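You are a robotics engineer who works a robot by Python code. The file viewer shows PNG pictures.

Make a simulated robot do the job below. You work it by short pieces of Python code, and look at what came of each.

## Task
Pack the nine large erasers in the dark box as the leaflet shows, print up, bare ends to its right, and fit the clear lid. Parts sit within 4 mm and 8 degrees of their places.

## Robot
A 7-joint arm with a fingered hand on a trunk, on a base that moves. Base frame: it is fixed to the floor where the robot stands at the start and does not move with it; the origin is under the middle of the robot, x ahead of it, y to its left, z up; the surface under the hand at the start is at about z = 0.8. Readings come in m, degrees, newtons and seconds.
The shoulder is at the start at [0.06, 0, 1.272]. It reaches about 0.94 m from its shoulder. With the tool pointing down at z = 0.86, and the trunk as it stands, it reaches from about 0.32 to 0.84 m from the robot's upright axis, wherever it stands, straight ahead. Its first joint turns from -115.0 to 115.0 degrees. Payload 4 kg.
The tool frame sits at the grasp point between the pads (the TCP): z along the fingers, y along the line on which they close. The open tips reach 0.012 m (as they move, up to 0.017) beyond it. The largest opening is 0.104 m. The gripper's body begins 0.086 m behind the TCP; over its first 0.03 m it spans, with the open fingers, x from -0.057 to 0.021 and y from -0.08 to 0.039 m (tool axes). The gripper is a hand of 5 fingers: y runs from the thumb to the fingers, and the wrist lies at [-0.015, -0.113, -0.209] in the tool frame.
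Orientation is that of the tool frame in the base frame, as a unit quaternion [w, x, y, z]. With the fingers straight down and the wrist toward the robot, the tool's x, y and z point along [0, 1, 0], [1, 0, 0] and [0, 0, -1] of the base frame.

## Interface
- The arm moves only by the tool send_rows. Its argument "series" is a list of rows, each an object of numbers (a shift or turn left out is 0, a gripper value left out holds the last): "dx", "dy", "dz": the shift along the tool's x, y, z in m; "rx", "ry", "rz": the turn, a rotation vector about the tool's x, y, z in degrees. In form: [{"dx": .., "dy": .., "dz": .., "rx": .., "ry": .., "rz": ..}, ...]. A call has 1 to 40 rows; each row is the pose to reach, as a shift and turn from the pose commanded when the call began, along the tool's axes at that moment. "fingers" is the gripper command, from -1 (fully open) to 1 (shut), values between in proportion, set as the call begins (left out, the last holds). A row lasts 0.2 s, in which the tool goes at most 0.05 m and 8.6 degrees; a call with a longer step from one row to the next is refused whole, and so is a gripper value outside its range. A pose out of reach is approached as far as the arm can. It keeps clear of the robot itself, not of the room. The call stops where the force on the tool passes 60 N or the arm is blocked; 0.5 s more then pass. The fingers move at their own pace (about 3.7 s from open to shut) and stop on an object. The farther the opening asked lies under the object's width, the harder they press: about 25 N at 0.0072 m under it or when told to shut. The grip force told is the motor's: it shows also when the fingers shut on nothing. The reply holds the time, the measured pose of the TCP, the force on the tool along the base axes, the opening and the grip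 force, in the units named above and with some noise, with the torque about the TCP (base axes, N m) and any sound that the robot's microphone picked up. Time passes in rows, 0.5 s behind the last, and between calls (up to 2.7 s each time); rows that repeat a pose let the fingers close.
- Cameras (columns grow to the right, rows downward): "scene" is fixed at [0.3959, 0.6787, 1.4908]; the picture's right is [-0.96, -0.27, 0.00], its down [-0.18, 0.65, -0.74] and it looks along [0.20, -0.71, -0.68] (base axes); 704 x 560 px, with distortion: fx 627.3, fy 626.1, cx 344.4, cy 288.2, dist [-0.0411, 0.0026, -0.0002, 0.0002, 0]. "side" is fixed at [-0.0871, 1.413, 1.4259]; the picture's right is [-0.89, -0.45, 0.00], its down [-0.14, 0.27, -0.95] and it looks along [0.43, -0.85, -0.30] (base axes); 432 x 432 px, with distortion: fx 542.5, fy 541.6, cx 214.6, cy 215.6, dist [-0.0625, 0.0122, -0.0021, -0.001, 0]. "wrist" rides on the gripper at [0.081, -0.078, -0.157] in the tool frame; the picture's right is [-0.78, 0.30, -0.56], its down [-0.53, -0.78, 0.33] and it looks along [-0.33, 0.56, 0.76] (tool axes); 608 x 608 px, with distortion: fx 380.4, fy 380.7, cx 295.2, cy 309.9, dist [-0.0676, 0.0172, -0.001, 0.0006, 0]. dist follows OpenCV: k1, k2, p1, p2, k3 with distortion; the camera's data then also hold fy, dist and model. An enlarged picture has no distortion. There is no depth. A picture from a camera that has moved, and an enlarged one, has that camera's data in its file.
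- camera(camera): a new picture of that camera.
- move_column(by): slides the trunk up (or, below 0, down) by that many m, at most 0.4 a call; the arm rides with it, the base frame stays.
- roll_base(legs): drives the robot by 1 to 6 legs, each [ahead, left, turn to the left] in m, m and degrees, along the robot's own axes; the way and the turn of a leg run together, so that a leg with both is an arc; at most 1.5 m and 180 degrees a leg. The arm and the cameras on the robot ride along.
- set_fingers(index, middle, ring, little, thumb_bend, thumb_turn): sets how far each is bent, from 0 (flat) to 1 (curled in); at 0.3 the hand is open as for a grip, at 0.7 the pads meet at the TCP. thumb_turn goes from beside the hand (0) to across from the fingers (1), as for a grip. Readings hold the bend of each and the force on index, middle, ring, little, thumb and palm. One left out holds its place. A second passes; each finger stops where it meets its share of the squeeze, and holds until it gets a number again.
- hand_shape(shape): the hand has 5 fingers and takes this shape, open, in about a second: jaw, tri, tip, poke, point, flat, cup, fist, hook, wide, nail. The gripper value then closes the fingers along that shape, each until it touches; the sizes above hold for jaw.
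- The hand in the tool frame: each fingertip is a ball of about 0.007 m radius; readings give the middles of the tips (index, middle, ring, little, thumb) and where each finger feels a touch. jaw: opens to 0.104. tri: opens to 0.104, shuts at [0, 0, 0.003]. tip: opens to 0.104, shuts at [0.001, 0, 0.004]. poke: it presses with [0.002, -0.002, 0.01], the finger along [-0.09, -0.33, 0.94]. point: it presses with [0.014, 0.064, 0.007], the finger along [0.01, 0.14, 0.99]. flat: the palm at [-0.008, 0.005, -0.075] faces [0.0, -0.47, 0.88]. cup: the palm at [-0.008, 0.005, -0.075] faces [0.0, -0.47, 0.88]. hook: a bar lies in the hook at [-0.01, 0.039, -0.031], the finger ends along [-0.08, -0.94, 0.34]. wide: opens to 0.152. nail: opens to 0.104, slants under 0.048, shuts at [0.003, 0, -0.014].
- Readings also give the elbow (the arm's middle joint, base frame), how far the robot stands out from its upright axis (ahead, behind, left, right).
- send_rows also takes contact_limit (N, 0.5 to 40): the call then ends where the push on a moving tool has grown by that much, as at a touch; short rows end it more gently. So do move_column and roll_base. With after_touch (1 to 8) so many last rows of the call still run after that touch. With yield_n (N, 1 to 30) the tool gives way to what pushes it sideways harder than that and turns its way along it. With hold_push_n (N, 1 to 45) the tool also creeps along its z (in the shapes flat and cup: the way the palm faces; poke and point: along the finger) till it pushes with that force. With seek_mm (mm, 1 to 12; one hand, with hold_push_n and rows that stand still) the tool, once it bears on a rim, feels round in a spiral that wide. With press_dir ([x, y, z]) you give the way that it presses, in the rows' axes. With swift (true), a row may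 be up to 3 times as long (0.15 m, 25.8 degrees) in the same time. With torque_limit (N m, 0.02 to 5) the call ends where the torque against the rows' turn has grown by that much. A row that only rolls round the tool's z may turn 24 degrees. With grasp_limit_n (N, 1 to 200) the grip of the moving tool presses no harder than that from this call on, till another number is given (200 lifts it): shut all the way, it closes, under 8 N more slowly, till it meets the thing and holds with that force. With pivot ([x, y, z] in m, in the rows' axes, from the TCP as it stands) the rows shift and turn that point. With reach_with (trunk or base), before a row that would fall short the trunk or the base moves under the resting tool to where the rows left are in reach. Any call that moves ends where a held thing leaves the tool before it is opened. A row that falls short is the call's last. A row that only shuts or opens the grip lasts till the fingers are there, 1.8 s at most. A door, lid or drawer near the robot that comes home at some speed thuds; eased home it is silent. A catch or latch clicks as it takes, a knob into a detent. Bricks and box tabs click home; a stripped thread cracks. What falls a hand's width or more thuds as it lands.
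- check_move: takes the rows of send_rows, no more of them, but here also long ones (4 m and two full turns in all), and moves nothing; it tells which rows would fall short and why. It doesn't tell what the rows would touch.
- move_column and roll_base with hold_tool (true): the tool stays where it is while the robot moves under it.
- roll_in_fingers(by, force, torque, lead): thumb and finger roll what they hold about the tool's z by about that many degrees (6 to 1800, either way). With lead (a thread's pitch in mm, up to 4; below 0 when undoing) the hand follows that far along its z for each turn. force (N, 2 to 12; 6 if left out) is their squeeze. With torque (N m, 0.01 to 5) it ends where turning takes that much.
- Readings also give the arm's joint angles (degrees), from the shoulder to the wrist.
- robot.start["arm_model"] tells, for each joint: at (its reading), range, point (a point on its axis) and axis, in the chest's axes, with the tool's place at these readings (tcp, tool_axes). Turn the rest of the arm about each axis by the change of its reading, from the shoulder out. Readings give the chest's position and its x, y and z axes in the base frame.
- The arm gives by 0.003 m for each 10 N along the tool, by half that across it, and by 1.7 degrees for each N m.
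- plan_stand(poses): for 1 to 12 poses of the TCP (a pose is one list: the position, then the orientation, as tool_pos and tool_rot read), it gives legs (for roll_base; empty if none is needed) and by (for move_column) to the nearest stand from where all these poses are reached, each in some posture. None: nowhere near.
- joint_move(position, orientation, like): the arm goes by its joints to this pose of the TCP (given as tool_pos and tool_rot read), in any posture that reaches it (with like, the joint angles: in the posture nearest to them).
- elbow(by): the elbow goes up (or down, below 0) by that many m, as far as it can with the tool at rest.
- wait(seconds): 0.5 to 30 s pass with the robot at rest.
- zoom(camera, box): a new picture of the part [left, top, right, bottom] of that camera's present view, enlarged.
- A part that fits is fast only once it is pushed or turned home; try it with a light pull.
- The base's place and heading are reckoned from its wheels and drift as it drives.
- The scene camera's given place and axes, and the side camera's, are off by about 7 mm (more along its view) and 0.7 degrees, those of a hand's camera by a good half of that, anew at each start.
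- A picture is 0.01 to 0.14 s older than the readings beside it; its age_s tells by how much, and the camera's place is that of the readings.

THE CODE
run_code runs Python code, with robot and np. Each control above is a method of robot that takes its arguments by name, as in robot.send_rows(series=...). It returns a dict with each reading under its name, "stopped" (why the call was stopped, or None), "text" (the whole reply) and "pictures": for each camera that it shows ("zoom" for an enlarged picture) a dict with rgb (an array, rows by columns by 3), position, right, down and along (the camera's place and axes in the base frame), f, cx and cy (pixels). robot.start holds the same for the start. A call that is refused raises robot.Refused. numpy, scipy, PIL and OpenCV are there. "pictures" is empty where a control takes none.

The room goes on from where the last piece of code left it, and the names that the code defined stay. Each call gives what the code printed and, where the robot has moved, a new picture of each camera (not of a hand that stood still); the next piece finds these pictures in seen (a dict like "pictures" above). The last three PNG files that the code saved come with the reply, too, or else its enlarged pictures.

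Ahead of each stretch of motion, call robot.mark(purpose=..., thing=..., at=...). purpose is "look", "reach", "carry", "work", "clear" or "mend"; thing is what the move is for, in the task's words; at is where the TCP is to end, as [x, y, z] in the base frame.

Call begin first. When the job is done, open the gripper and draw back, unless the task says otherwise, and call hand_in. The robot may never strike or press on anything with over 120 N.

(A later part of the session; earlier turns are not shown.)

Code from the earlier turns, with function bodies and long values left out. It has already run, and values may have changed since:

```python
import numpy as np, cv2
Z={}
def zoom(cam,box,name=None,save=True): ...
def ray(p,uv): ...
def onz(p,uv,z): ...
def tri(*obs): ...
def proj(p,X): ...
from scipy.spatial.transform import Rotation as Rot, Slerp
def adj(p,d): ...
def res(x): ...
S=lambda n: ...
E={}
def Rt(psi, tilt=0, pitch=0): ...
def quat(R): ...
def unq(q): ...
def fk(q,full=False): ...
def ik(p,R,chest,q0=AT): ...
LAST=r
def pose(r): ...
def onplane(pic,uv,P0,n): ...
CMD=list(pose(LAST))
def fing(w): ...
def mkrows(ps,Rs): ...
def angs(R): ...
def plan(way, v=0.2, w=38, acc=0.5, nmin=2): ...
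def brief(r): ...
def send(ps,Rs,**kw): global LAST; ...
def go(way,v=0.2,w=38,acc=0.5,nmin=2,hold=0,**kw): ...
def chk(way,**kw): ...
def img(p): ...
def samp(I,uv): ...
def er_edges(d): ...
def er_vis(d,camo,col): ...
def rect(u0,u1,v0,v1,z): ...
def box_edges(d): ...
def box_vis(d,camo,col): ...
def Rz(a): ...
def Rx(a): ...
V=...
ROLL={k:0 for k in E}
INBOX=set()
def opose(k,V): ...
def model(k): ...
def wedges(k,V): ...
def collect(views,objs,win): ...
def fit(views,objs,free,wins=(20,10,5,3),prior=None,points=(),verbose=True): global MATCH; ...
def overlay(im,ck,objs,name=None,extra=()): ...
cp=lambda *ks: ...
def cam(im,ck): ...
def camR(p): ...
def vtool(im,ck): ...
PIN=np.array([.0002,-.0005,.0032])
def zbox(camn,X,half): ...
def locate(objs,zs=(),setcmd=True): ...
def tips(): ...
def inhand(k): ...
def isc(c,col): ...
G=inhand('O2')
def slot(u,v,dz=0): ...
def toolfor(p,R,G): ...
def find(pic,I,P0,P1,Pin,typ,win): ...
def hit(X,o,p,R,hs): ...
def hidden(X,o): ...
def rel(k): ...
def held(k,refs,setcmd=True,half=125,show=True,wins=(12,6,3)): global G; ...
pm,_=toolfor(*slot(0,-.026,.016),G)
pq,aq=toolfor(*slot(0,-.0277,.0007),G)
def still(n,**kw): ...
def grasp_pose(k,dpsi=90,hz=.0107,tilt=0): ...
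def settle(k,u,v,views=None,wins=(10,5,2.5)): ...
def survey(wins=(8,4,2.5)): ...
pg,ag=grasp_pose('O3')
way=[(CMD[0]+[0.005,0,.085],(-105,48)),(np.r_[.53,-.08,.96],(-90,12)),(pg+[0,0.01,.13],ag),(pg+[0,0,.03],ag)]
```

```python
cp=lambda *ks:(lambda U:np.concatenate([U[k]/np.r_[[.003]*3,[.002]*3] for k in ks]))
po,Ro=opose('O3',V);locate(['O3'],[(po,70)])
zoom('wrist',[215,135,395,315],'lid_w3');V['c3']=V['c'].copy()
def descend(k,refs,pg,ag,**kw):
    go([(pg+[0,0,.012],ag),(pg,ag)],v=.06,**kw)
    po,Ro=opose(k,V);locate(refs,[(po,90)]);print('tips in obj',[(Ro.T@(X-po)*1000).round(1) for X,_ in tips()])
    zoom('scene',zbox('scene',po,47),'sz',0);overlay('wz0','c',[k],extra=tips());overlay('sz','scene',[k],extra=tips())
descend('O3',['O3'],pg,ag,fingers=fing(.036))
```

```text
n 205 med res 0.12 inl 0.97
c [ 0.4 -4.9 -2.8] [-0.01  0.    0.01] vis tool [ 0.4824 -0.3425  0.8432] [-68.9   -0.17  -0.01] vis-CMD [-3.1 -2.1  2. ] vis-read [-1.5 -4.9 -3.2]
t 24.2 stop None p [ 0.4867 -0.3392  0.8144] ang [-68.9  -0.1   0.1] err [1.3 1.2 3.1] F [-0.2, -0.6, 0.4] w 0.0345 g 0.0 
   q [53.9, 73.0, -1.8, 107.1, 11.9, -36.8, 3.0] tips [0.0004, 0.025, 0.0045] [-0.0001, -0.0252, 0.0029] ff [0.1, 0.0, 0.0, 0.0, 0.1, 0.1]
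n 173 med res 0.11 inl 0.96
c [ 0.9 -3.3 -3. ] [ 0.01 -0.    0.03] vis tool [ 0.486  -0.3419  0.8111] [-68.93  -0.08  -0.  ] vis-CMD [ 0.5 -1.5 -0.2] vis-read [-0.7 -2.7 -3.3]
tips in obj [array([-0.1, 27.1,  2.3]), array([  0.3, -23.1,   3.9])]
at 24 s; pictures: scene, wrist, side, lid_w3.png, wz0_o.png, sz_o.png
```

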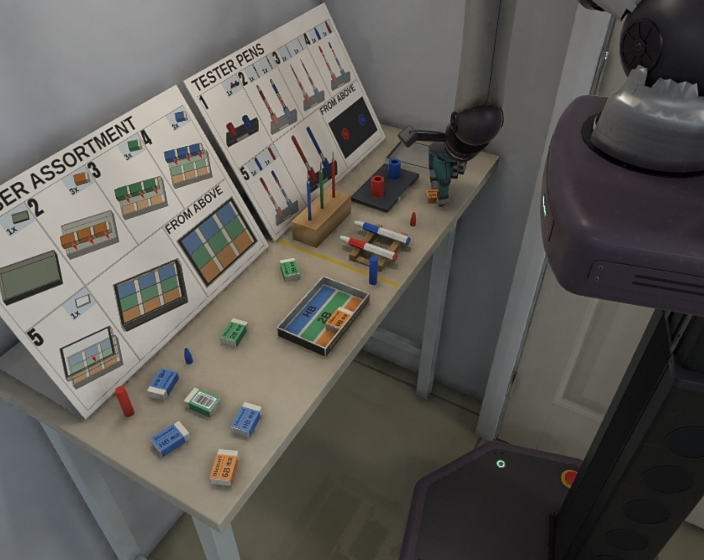

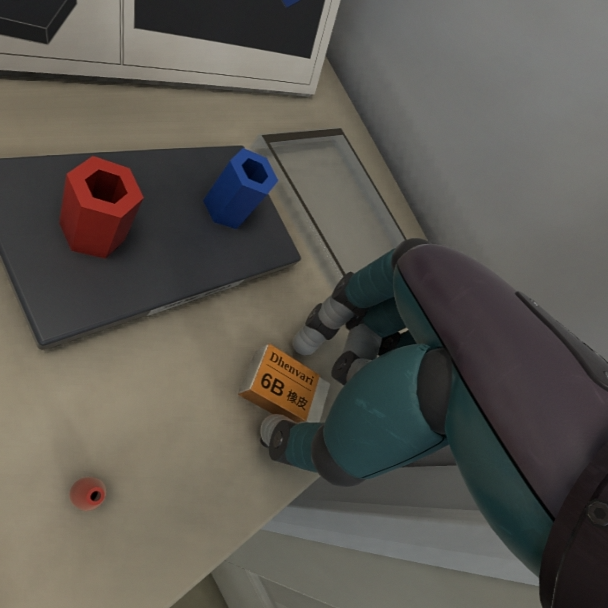

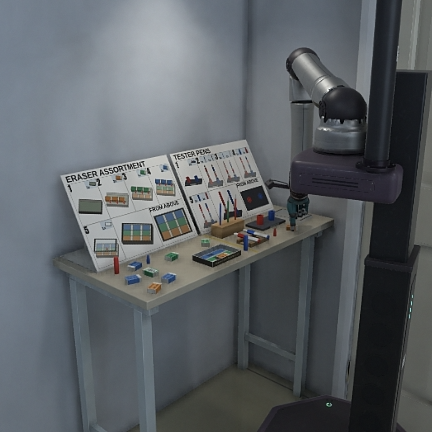

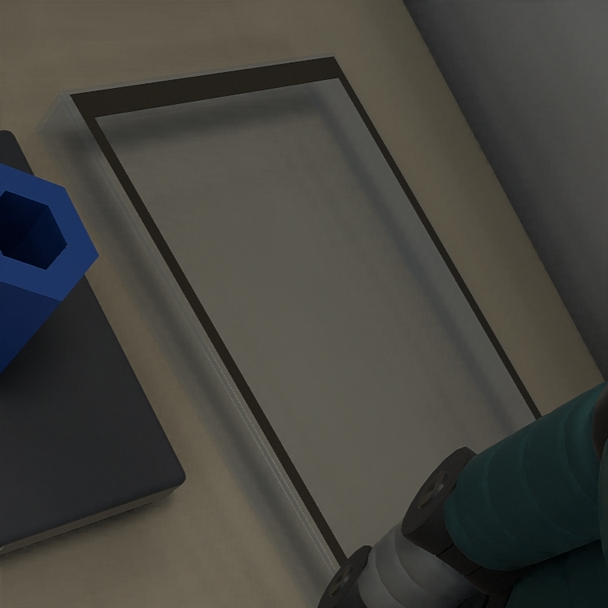

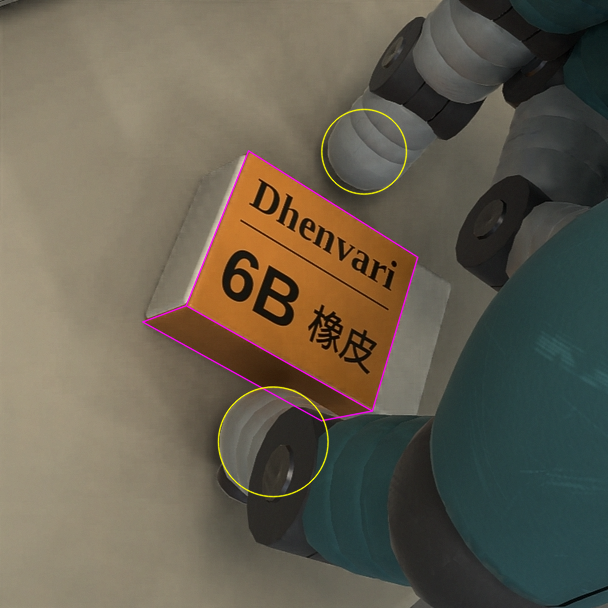

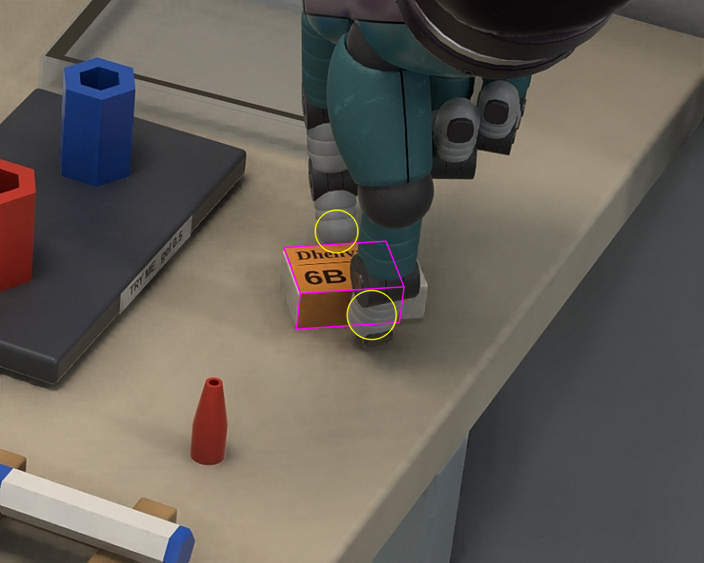

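```python
def pinch(k,refs,pg,ag,force=8):
    global G
    po,Ro=opose(k,V);c0=V['c'].copy()
    r=go([(pg,ag)],hold=3,fingers=1,grasp_limit_n=force);print(r.get('touch'))
    if refs:vs=locate(refs,[(po,90)])
    else:
        Z['wcur']=robot.camera(camera='wrist')['pictures']['wrist'];zoom('wrist',zbox('wrist',po,90),'wz0',0)
    V[k]=np.r_[po,Rot.from_matrix(Ro).as_rotvec()];zoom('scene',zbox('scene',po,47),'sz',0)
    fit([('wz0','c')]+([('sz','scene')] if refs else []),[k],[k],wins=(14,7,3));G=inhand(k);overlay('wz0','c',[k],extra=tips())
pinch('O3',[],pg,ag)
```

```text
t 25.8 stop None p [ 0.4857 -0.3369  0.8127] ang [-68.9  -0.1   0.1] err [0.3 3.5 1.4] F [-0.6, -0.3, 0.0] w 0.023 g 7.9 
   q [53.9, 73.2, -1.8, 107.2, 11.9, -37.1, 3.1] tips [0.0001, 0.0183, 0.004] [0.0, -0.0192, 0.0031] ff [6.6, 0.0, 0.0, 0.1, 6.6, 0.0]
[[-0.0002, 0.0128, 0.004], None, None, None, [-0.0002, -0.0132, 0.003]]
n 110 med res 0.14 inl 1.0
tips in obj [array([ 0.5, 17.5,  1.3]), array([  0.7, -20. ,   2.1])] obj [ 0.4852 -0.3409  0.8053] [-159.    -0.4   -0.1]
at 26 s; pictures: scene, wrist, side, wz0_o.png
```

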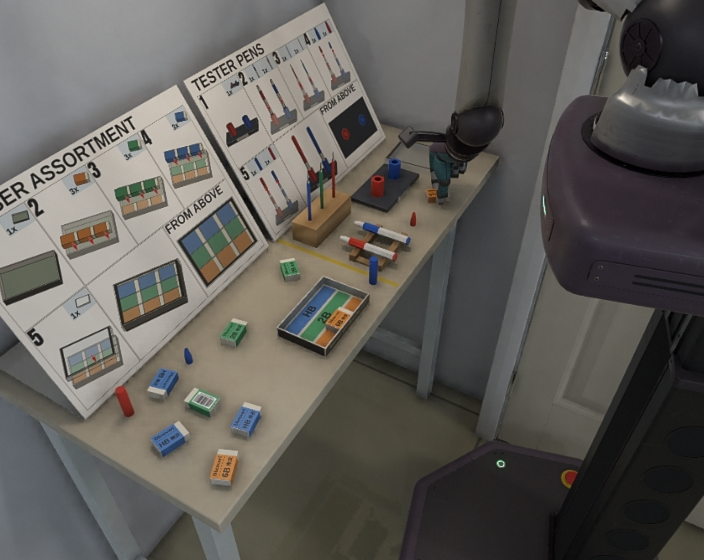

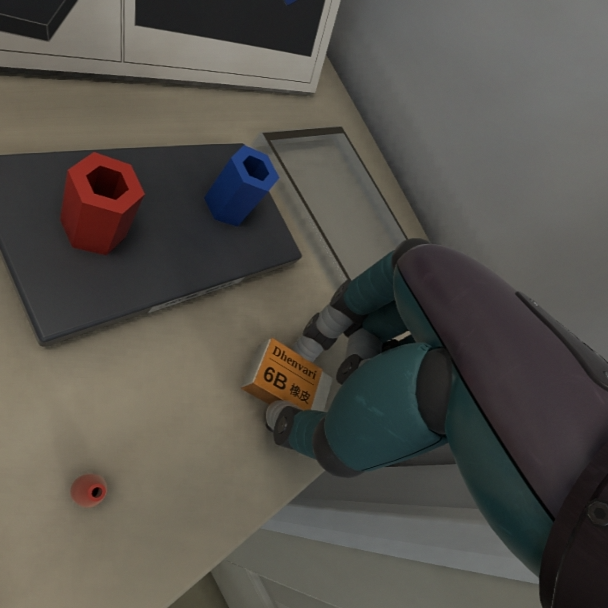

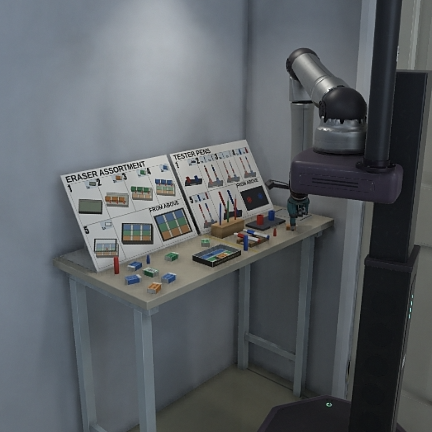

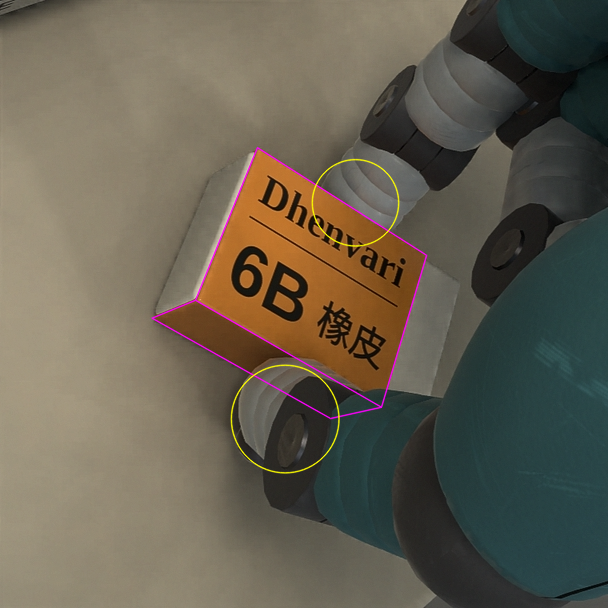

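```python
pq,aq=toolfor(*slot(.043,-.0268,.024),G);print(pq,aq)
way=[(CMD[0]+[0,0,.1],(-66,0)),(pq+[0,0,.075],aq),(pq,aq)]
robot.mark(purpose='carry',thing='orange eraser',at=list(map(float,pq-[0,0,.011])))
go(way,v=.25)
held('O3',['box','G2','G1','O2'])
```

```text
[ 0.5664 -0.0095  0.8359] [-14.6651  -0.5003  -0.0606]
t 29.0 stop None p [ 0.5682 -0.0031  0.835 ] ang [-14.8  -0.1   0.2] err [ 1.8  6.4 -0.9] F [0.0, 0.2, 0.0] w 0.0231 g 8.1 
   q [21.9, 74.4, 10.5, 127.2, 6.2, -58.5, -12.6] tips [0.0001, 0.0183, 0.004] [-0.0008, -0.0177, 0.0034] ff [7.0, 0.0, 0.0, 0.0, 7.0, 0.0]
box moved [ 0.    0.03 -0.01]
n 614 med res 0.19 inl 0.99
c [-1.6  1.1 -2.8] [-0.16 -0.01  0.04] vis tool [ 0.5666 -0.0045  0.8322] [-14.84  -0.07   0.18] vis-CMD [ 0.3  5.  -3.7] vis-read [-1.6 -1.4 -2.8]
n 119 med res 0.19 inl 0.99
[('wz0', 67), ('sz', 52)]
tips in obj [array([ 0.9, 17.5,  1.1]), array([  0.9, -18.5,   1.6])] obj [ 0.5675 -0.0041  0.8271] [-103.4   -0.5   -0.5]
in box frame [array([ 38.25, -27.82,  20.44]), array([ 1.39, -0.46, -0.48])]
at 29 s; pictures: scene, wrist, side, wz0_o.png, sz_o.png
```

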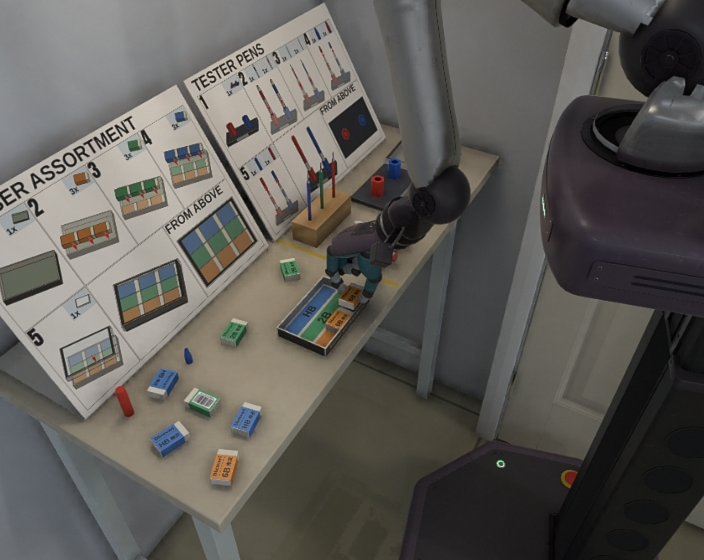

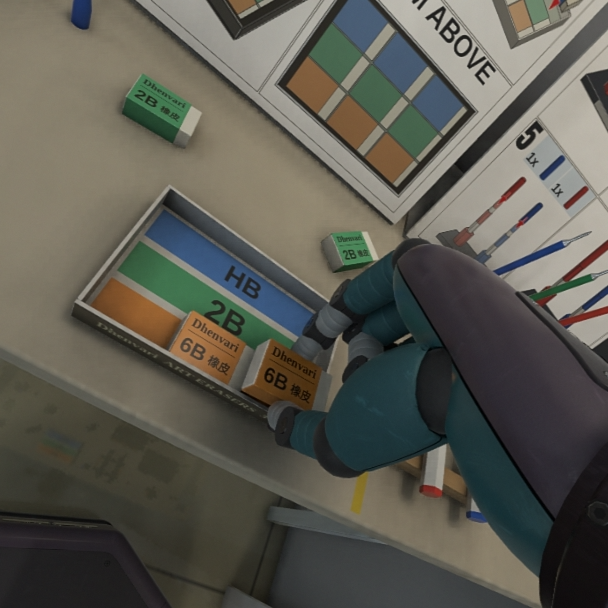

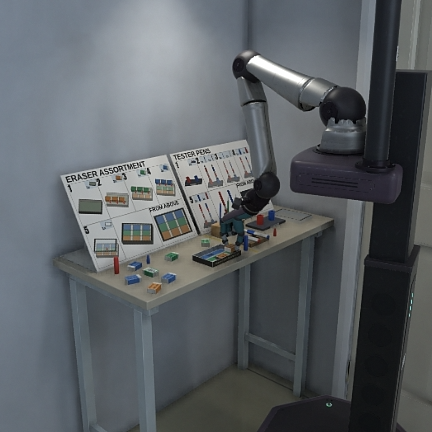

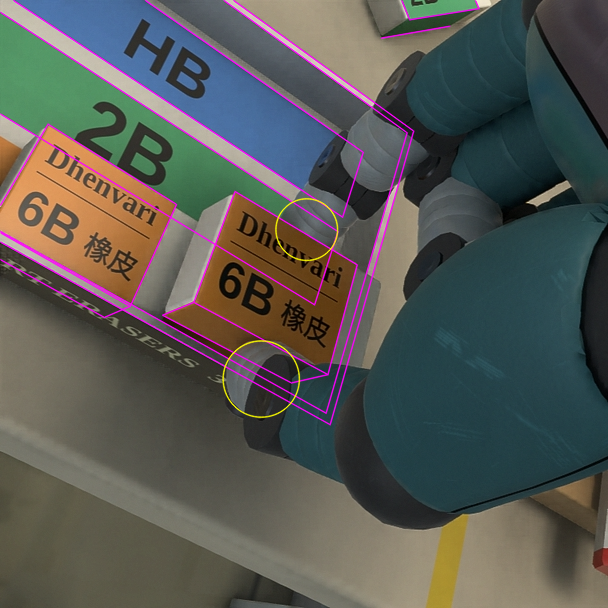

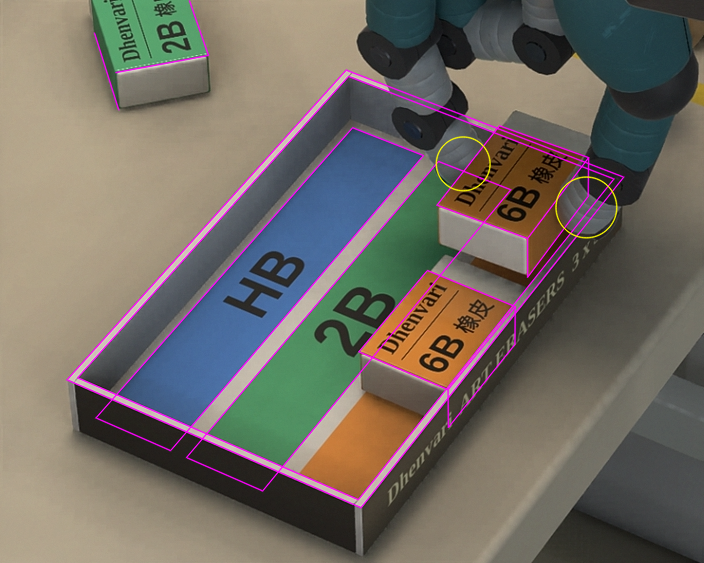

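```python
REF=['box','G2','G1','O2']
def aim(k,u,v,dz,show=False,via=None,**kw):
    pq,aq=toolfor(*slot(u/1000,v/1000,dz/1000),G)
    way=([(toolfor(*slot(*(np.array(via)/1000)),G)[0],aq)] if via is not None else [])+[(pq,aq)]
    go(way,v=.025,**kw);held(k,REF,show=True,wins=(6,3))
aim('O3',42.8,-26.6,16.5)
```

```text
t 30.1 stop None p [ 0.567  -0.0097  0.8316] ang [-15.9  -0.6  -0.5] err [ 0.4 -0.5  3.4] F [-0.3, 0.3, -0.9] w 0.0231 g 8.3 
   q [22.8, 75.4, 10.1, 126.9, 5.2, -59.7, -11.8] tips [0.0001, 0.0183, 0.004] [-0.0008, -0.0177, 0.0034] ff [7.1, 0.1, 0.1, 0.0, 7.0, 0.0]
box moved [-0. -0. -0.]
n 641 med res 0.19 inl 0.98
c [ 0.4  0.4 -3.3] [-0.14 -0.05  0.05] vis tool [ 0.566 -0.01   0.829] [-15.92  -0.47  -0.5 ] vis-CMD [-0.6 -0.8  0.8] vis-read [-1.  -0.3 -2.6]
n 122 med res 0.21 inl 0.99
[('wz0', 70), ('sz', 52)]
tips in obj [array([ 1.1, 17.6,  0.9]), array([  1. , -18.4,   1.3])] obj [ 0.5669 -0.0095  0.8242] [-104.2    0.     0.2]
in box frame [array([ 43.62, -27.08,  17.52]), array([0.51, 0.  , 0.19])]
at 30 s; pictures: scene, wrist, side, wz0_o.png, sz_o.png
```

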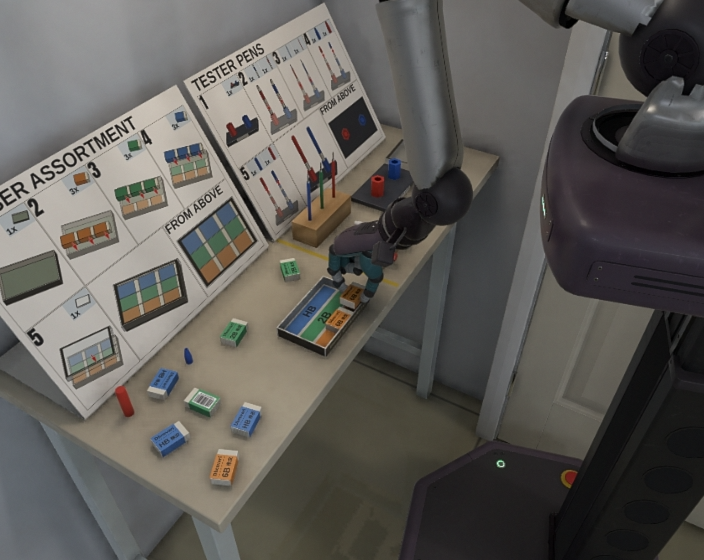

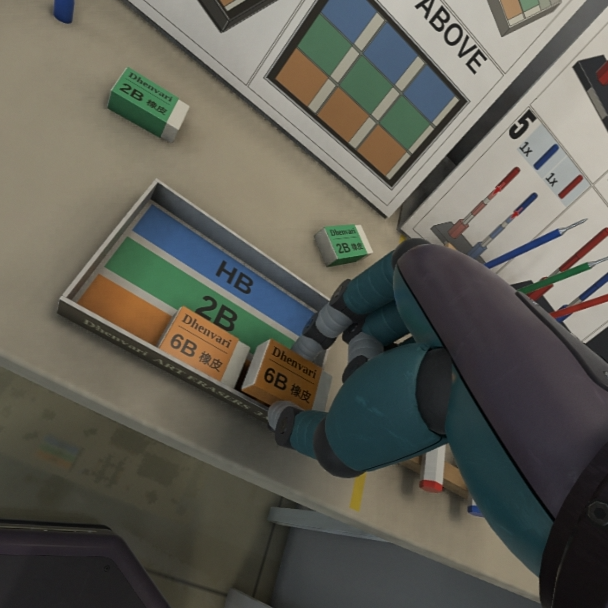

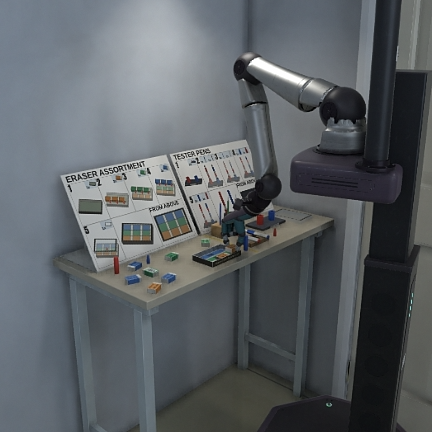

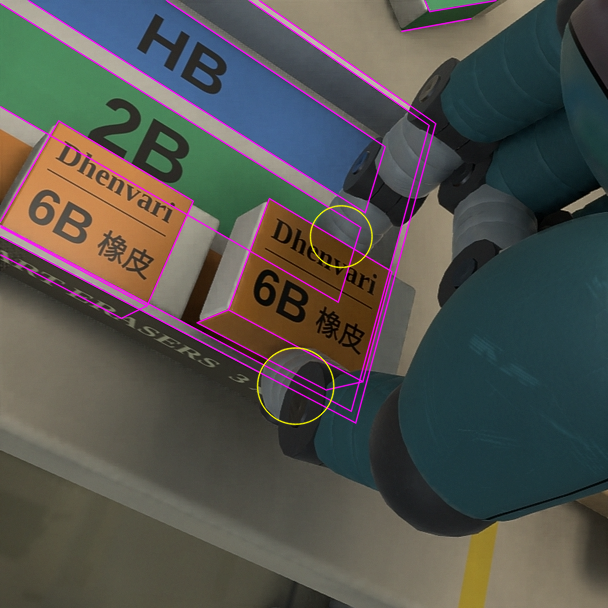

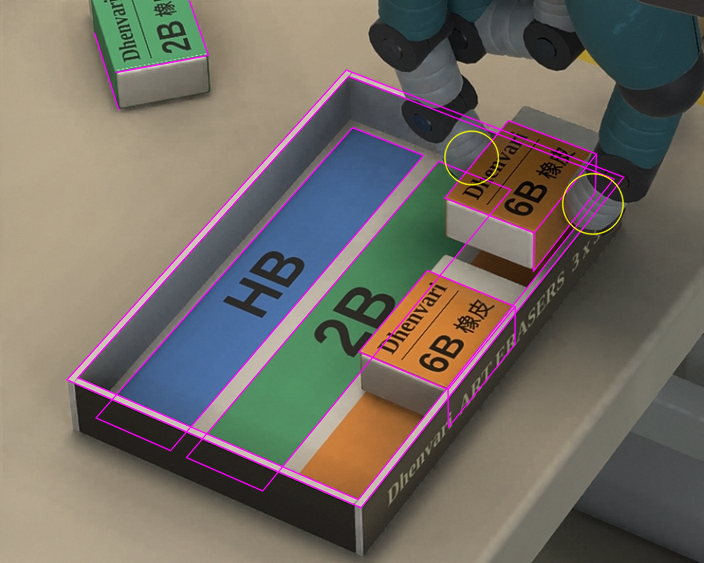

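```python
aim('O3',43.2,-27.1,13.0,contact_limit=2.5);print(LAST.get('touch'))
```

```text
t 30.9 stop None p [ 0.5677 -0.0092  0.8286] ang [-16.3  -0.6  -0.4] err [1.6 0.4 4.1] F [-0.2, -0.8, -0.1] w 0.0231 g 7.8 
   q [22.6, 76.1, 10.2, 126.4, 5.8, -59.9, -11.6] tips [0.0001, 0.0183, 0.004] [-0.0008, -0.0177, 0.0034] ff [7.1, 0.1, 0.0, 0.1, 7.0, 0.1]
box moved [0. 0. 0.]
n 628 med res 0.18 inl 0.99
c [-1.3 -0.3 -3.4] [-0.16 -0.01  0.08] vis tool [ 0.5662 -0.0098  0.8257] [-16.44  -0.42  -0.43] vis-CMD [ 0.1 -0.2  1.2] vis-read [-1.5 -0.6 -2.9]
n 118 med res 0.22 inl 0.99
[('wz0', 66), ('sz', 52)]
tips in obj [array([ 1. , 17.4,  1.1]), array([  0.8, -18.6,   1.6])] obj [ 0.5672 -0.0094  0.8206] [-104.6   -0.1    0.3]
in box frame [array([ 43.45, -26.76,  13.92]), array([ 0.13, -0.12,  0.27])]
[[-0.0001, 0.0138, 0.0029], None, None, None, [0.0, -0.0124, 0.0032]]
at 31 s; pictures: scene, wrist, side, wz0_o.png, sz_o.png
```

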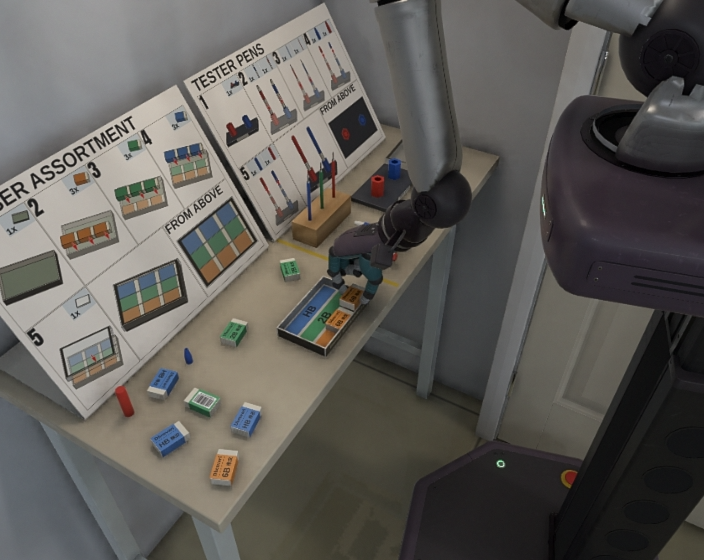

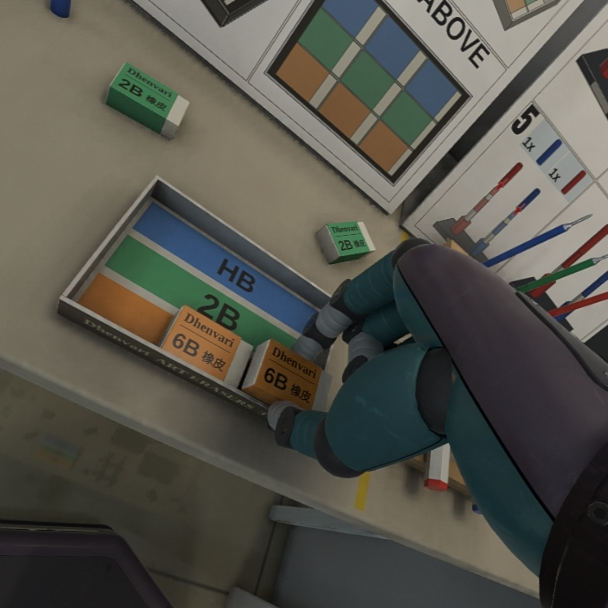

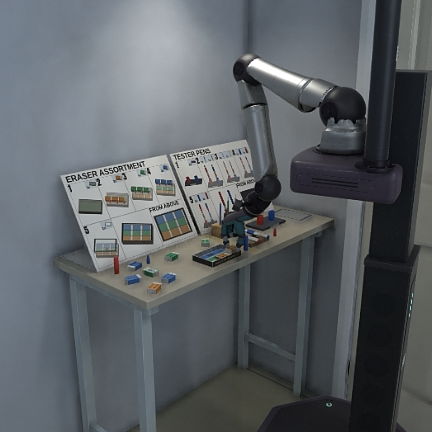

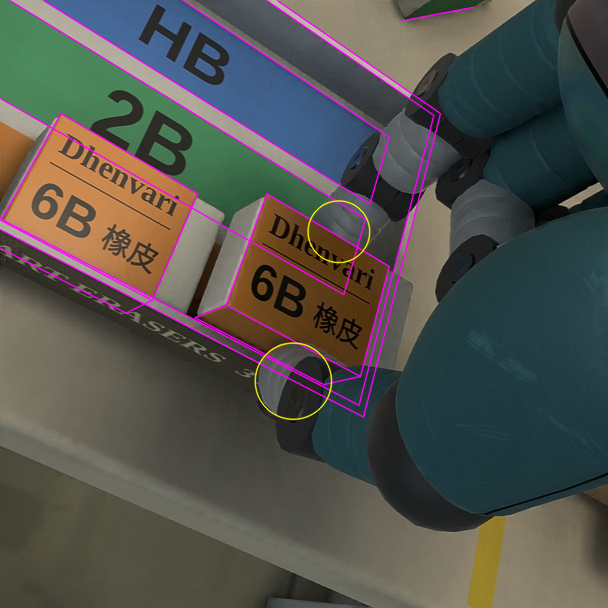

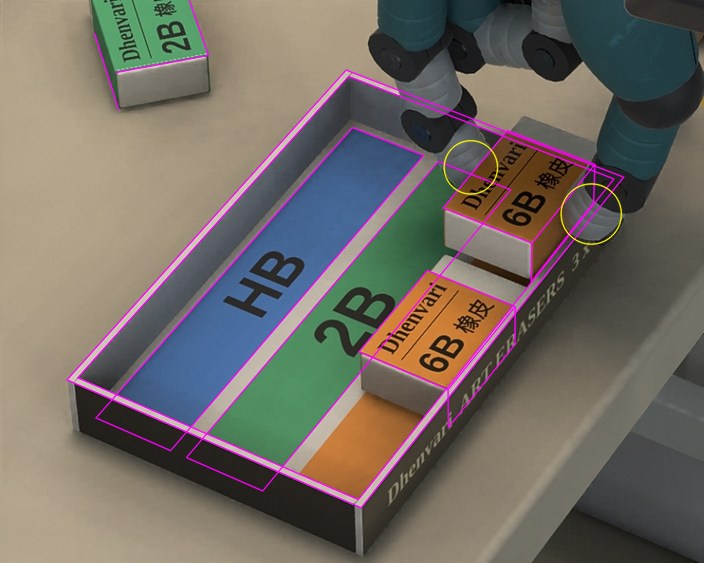

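```python
pq,aq=toolfor(*slot(.0433,-.0275,.0134),G);go([(pq,angs(CMD[1]))],v=.02)
robot.mark(purpose='clear',thing='orange eraser',at=list(map(float,CMD[0]+[0,0,.05])))
still(2,fingers=fing(.036))
settle('O3',.0433,-.0272)
locate(REF,[(opose('O3',V)[0],125)]);overlay('wz0','c',['O3','O2'])
```

```text
t 31.8 stop None p [ 0.5666 -0.009   0.8272] ang [-16.3  -0.6  -0.4] err [1.  0.4 2. ] F [0.2, -0.1, -0.2] w 0.0231 g 8.3 
   q [22.6, 76.4, 10.2, 126.4, 5.8, -60.2, -11.6] tips [0.0001, 0.0183, 0.004] [-0.0008, -0.0177, 0.0034] ff [7.1, 0.0, 0.0, 0.0, 7.1, 0.1]
t 33.3 stop None p [ 0.5666 -0.0088  0.8272] ang [-16.3  -0.6  -0.4] err [1.  0.6 2. ] F [0.6, 0.1, -0.7] w 0.0374 g 0.1 
   q [22.5, 76.4, 10.2, 126.4, 5.8, -60.2, -11.6] tips [-0.0002, 0.0246, 0.0041] [-0.0007, -0.0265, 0.0023] ff [0.0, 0.0, 0.0, 0.0, 0.1, 0.1]
box moved [-0.24  0.07 -0.1 ]
n 81 med res 0.14 inl 1.0
O2 [ -0.08 -27.53] -0.38 [41]
O3 [ 43.38 -27.3 ] 0.69 [40]
n 689 med res 0.16 inl 0.99
c [-0.9  1.1 -3.2] [-0.17  0.01  0.01] vis tool [ 0.5652 -0.0088  0.8244] [-16.38  -0.49  -0.41] vis-CMD [-0.4  0.6 -0.7] vis-read [-1.4 -0.  -2.8]
at 33 s; pictures: scene, wrist, side, sb_o.png, wz0_o.png
```

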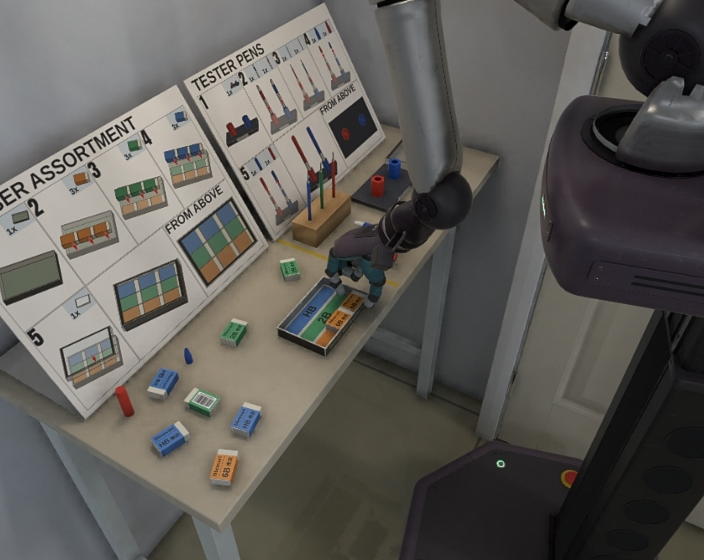

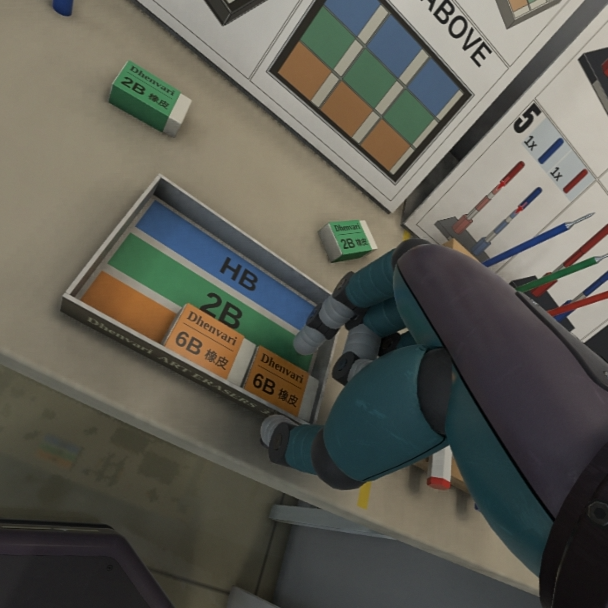

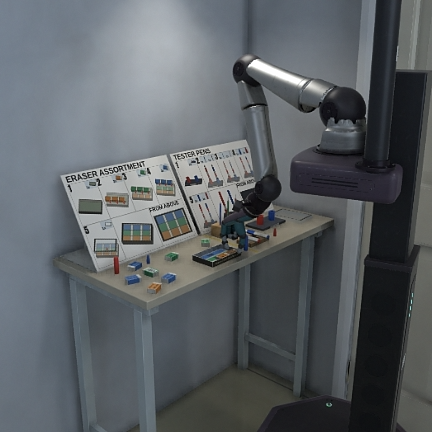

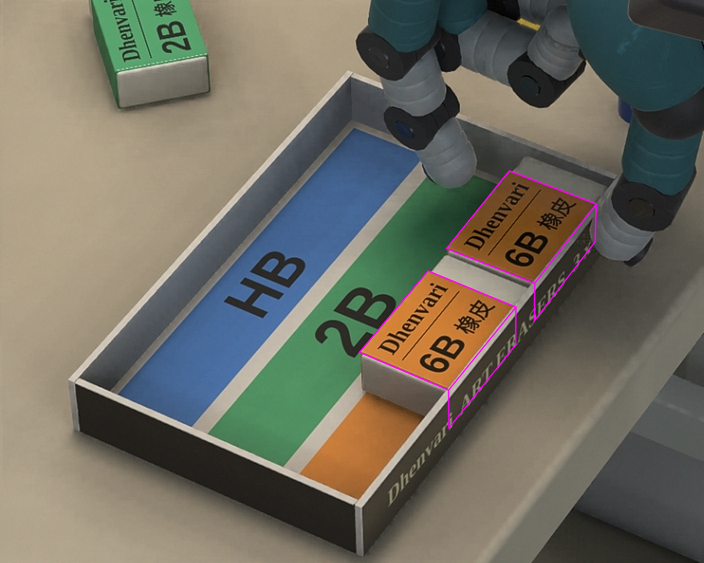

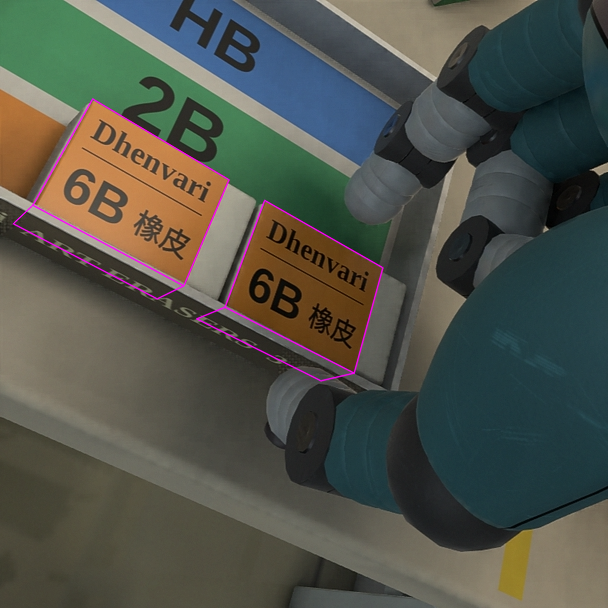

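```python
k='O1';pg,ag=grasp_pose(k,hz=.0115)
robot.mark(purpose='reach',thing='orange eraser',at=list(map(float,pg)))
go([(CMD[0]+[0,0,.05],angs(CMD[1])),(pg+[0,0,.07],ag),(pg+[0,0,.02],ag)],v=.25)
ONT=lambda *ex:[j for j in E if j not in INBOX and j not in ex]
locate(ONT(),[(opose(k,V)[0],90)])
descend(k,ONT(),pg,ag)
```

```text
t 36.6 stop None p [0.6497 0.3114 0.8395] ang [ 8.7 -0.   0.3] err [ 1.  -0.6  7.4] F [-0.4, -0.1, -0.5] w 0.0374 g 0.0 
   q [-16.2, 74.0, 25.4, 102.1, 42.3, -44.0, -37.1] tips [-0.0002, 0.0246, 0.0041] [-0.0007, -0.0265, 0.0023] ff [0.1, 0.0, 0.0, 0.1, 0.0, 0.0]
n 170 med res 0.16 inl 0.98
c [-2.3  3.6 -1.7] [ 0.02 -0.02  0.05] vis tool [0.648  0.3134 0.8368] [8.74 0.   0.52] vis-CMD [-0.7  1.4  4.7] vis-read [-1.7  2.  -2.7]
t 37.8 stop None p [0.6508 0.3096 0.8119] ang [ 8.8  0.  -0.5] err [ 2.1 -2.4 -0.2] F [-0.4, -0.3, 2.8] w 0.0374 g 0.1 
   q [-16.5, 78.6, 24.5, 99.3, 38.5, -45.5, -34.7] tips [-0.0002, 0.0246, 0.0041] [-0.0007, -0.0265, 0.0023] ff [0.1, 0.0, 0.0, 0.0, 2.2, 0.1]
n 203 med res 0.14 inl 0.94
c [-1.3  4.  -2.2] [0.   0.03 0.01] vis tool [0.6493 0.312  0.8091] [ 8.57  0.05 -0.49] vis-CMD [ 0.6  0.  -2.9] vis-read [-1.5  2.4 -2.8]
tips in obj [array([ 0.6, 25.7,  1. ]), array([  0.9, -25.4,   2.3])]
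at 38 s; pictures: scene, wrist, side, wz0_o.png, sz_o.png
```

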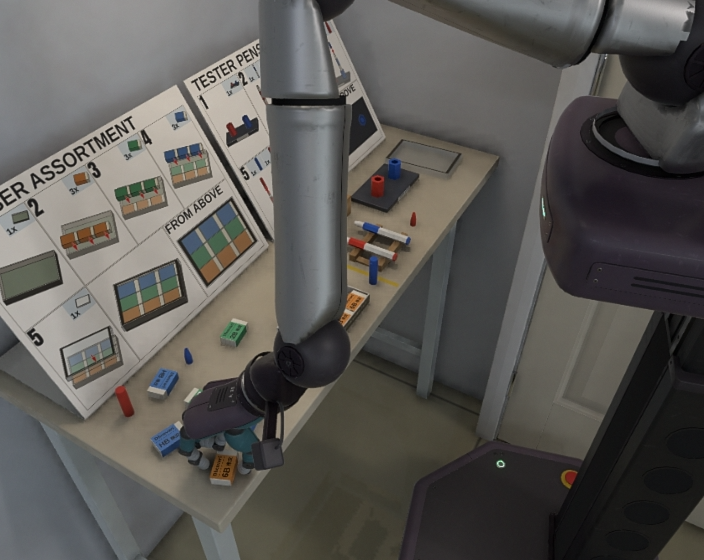

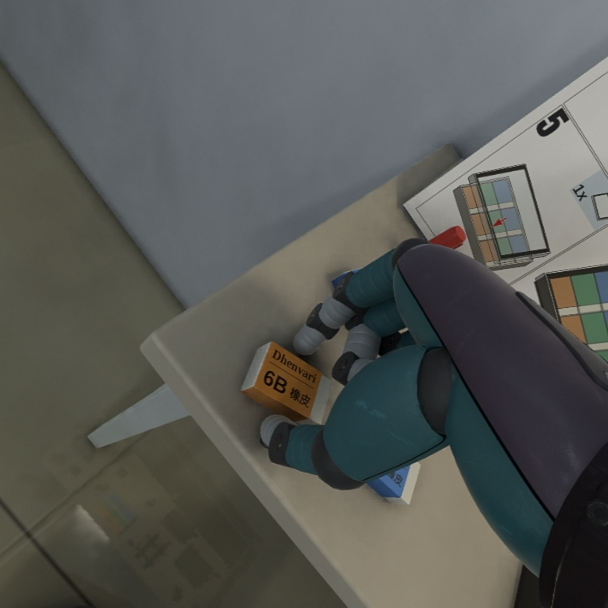

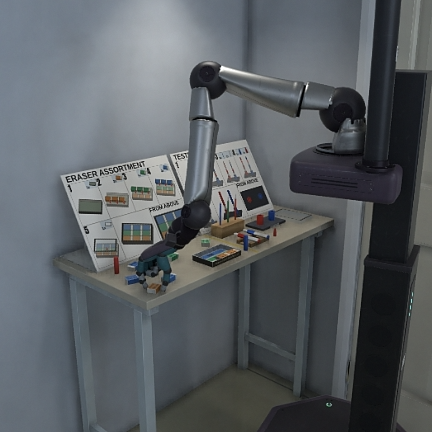

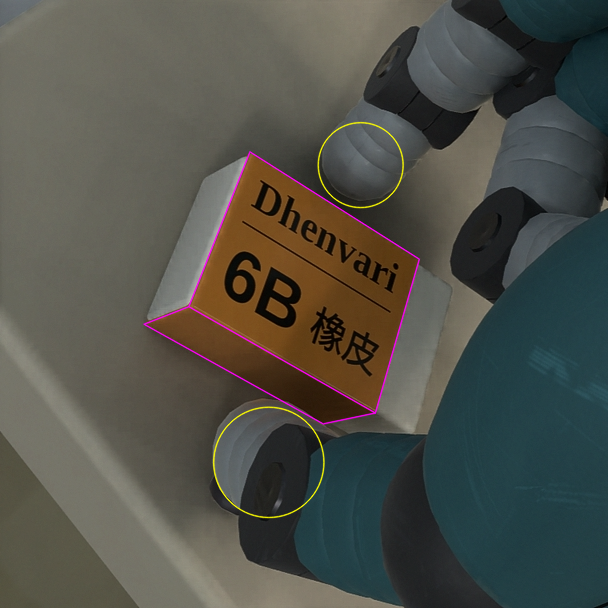

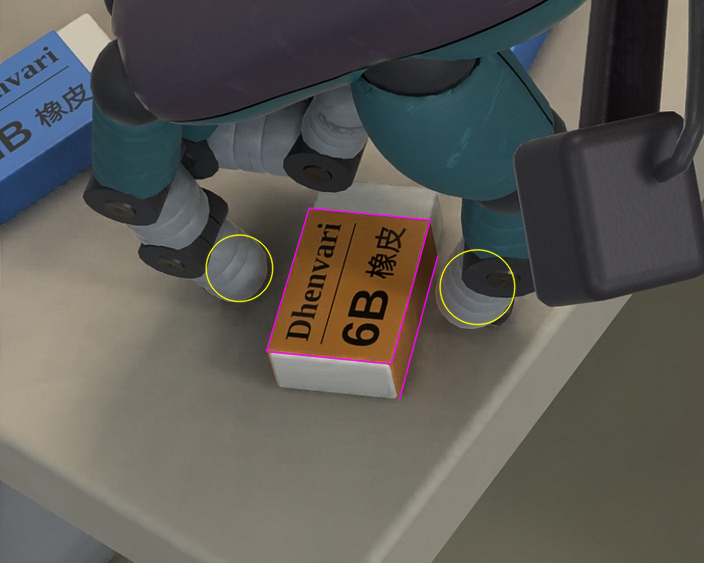

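```python
def pinch(k,refs,force=8):
    global G
    po,Ro=opose(k,V)
    r=still(2,fingers=1,grasp_limit_n=force);print(r.get('touch'))
    if refs:vs=locate(refs,[(po,90)])
    else:
        old=cam('wcur','c');Z['wcur']=robot.camera(camera='wrist')['pictures']['wrist'];zoom('wrist',zbox('wrist',po,90),'wz0',0)
        V['c']=np.r_[old['position']-Z['wcur']['position'],Rot.from_matrix(camR(old)@camR(Z['wcur']).T).as_rotvec()]
    V[k]=np.r_[po,Rot.from_matrix(Ro).as_rotvec()];zoom('scene',zbox('scene',po,47),'sz',0)
    fit([('wz0','c'),('sz','scene')],[k],[k],wins=(14,7,3));G=inhand(k);overlay('wz0','c',[k],extra=tips())
go([(pg,ag)],v=.03)
po,Ro=opose(k,V);locate(ONT(),[(po,90)]);print('tips in obj',[(Ro.T@(X-po)*1000).round(1) for X,_ in tips()])
zi=(Ro.T@(tips()[0][0]-po))[2]
if .0025<zi<.0055:pinch(k,[])
```

```text
t 38.8 stop None p [0.6507 0.3107 0.8143] ang [ 9.2 -0.5  0.1] err [ 2.  -1.3  2.2] F [-0.2, 0.1, -0.3] w 0.0376 g 0.1 
   q [-16.4, 78.1, 24.6, 99.5, 38.9, -44.4, -35.2] tips [-0.0002, 0.0246, 0.0041] [-0.0007, -0.0265, 0.0023] ff [0.0, 0.0, 0.0, 0.0, 0.0, 0.0]
n 195 med res 0.15 inl 0.96
c [-3.   2.9 -2.9] [ 0.01  0.02 -0.  ] vis tool [0.6486 0.3134 0.8113] [ 9.02 -0.31  0.1 ] vis-CMD [-0.1  1.4 -0.7] vis-read [-2.1  2.7 -3. ]
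tips in obj [array([-1.1, 25.2,  2.9]), array([ -0.4, -25.9,   4.8])]
t 40.6 stop None p [0.6509 0.3106 0.8142] ang [ 8.9 -0.2  0.1] err [ 2.3 -2.8  2.9] F [-0.2, -0.2, 0.3] w 0.023 g 8.0 
   q [-16.4, 78.1, 24.6, 99.4, 38.9, -44.4, -35.2] tips [-0.0002, 0.0177, 0.0039] [0.0002, -0.0196, 0.0026] ff [6.8, 0.0, 0.1, 0.0, 6.8, 0.0]
[[0.0001, 0.0133, 0.0035], None, None, None, [-0.0002, -0.0132, 0.0026]]
n 173 med res 0.23 inl 0.98
tips in obj [array([-1.7, 17.1,  3.4]), array([ -1.9, -20.2,   5.3])] obj [0.6495 0.3117 0.8038] [-81.3  -0.4   0.9]
at 41 s; pictures: scene, wrist, side, wz0_o.png
```

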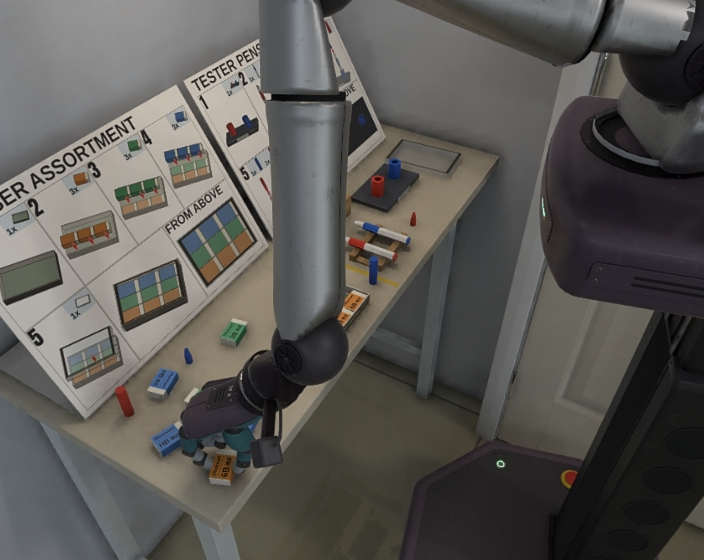

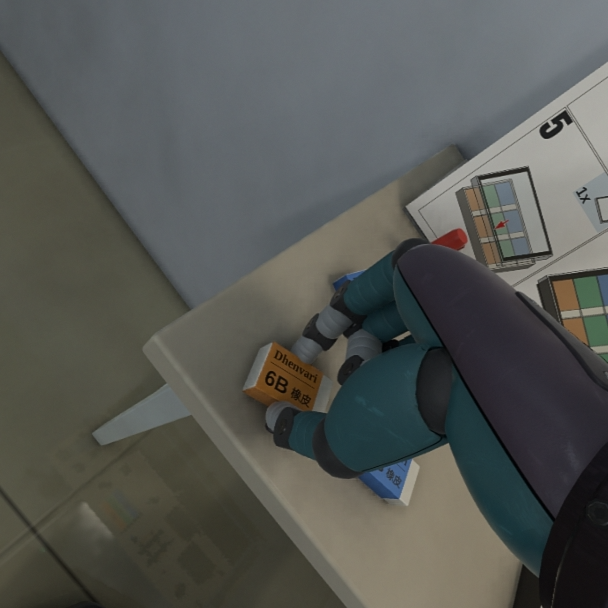

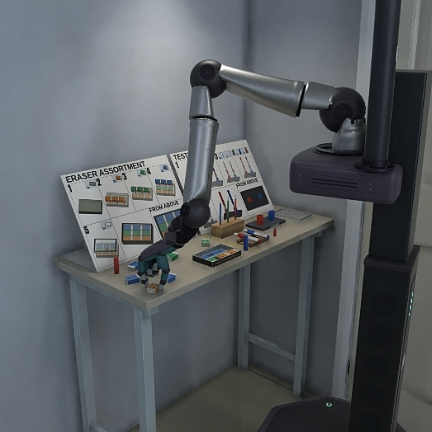

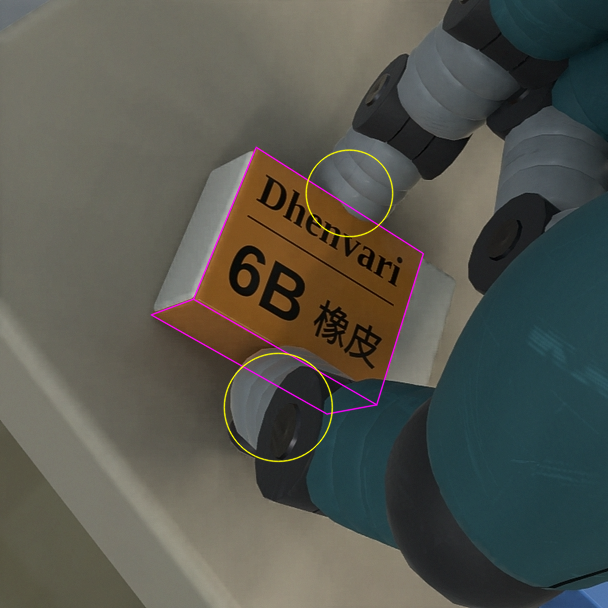

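```python
pq,aq=toolfor(*slot(-.0432,-.0268,.024),G);print(pq,aq)
robot.mark(purpose='carry',thing='orange eraser',at=list(map(float,pq-[0,0,.013])))
go([(CMD[0]+[0,0,.065],angs(CMD[1])),(pq+[0,0,.04],aq),(pq,aq)],v=.22)
REF=['box','G2','G1','O2','O3']
held(k,REF)
```

```text
[0.589  0.0763 0.8382] [-14.564   -0.6902   0.957 ]
t 43.1 stop None p [0.5905 0.0717 0.841 ] ang [-14.4  -0.6   0.8] err [ 1.5 -4.6  2.8] F [0.1, 0.1, -0.8] w 0.0237 g 8.2 
   q [10.6, 73.2, 17.2, 124.8, 21.4, -57.0, -14.6] tips [-0.0002, 0.0177, 0.0039] [0.0002, -0.0196, 0.0026] ff [6.8, 0.0, 0.1, 0.0, 6.9, 0.0]
box moved [-0.01  0.04  0.  ]
n 392 med res 0.14 inl 0.99
c [-1.7  1.7 -2.6] [-0.03  0.03  0.08] vis tool [0.5893 0.071  0.8379] [-14.42  -0.51   0.97] vis-CMD [ 0.3 -5.2 -0.3] vis-read [-1.2 -0.7 -3.1]
n 110 med res 0.24 inl 0.97
[('wz0', 58), ('sz', 52)]
tips in obj [array([-1.6, 17.4,  3. ]), array([ -1.6, -19.9,   4.6])] obj [0.5892 0.0695 0.8308] [-105.     0.1   -0.5]
in box frame [array([-38.37, -25.44,  24.18]), array([-0.14,  0.06, -0.53])]
at 43 s; pictures: scene, wrist, side, wz0_o.png, sz_o.png
```

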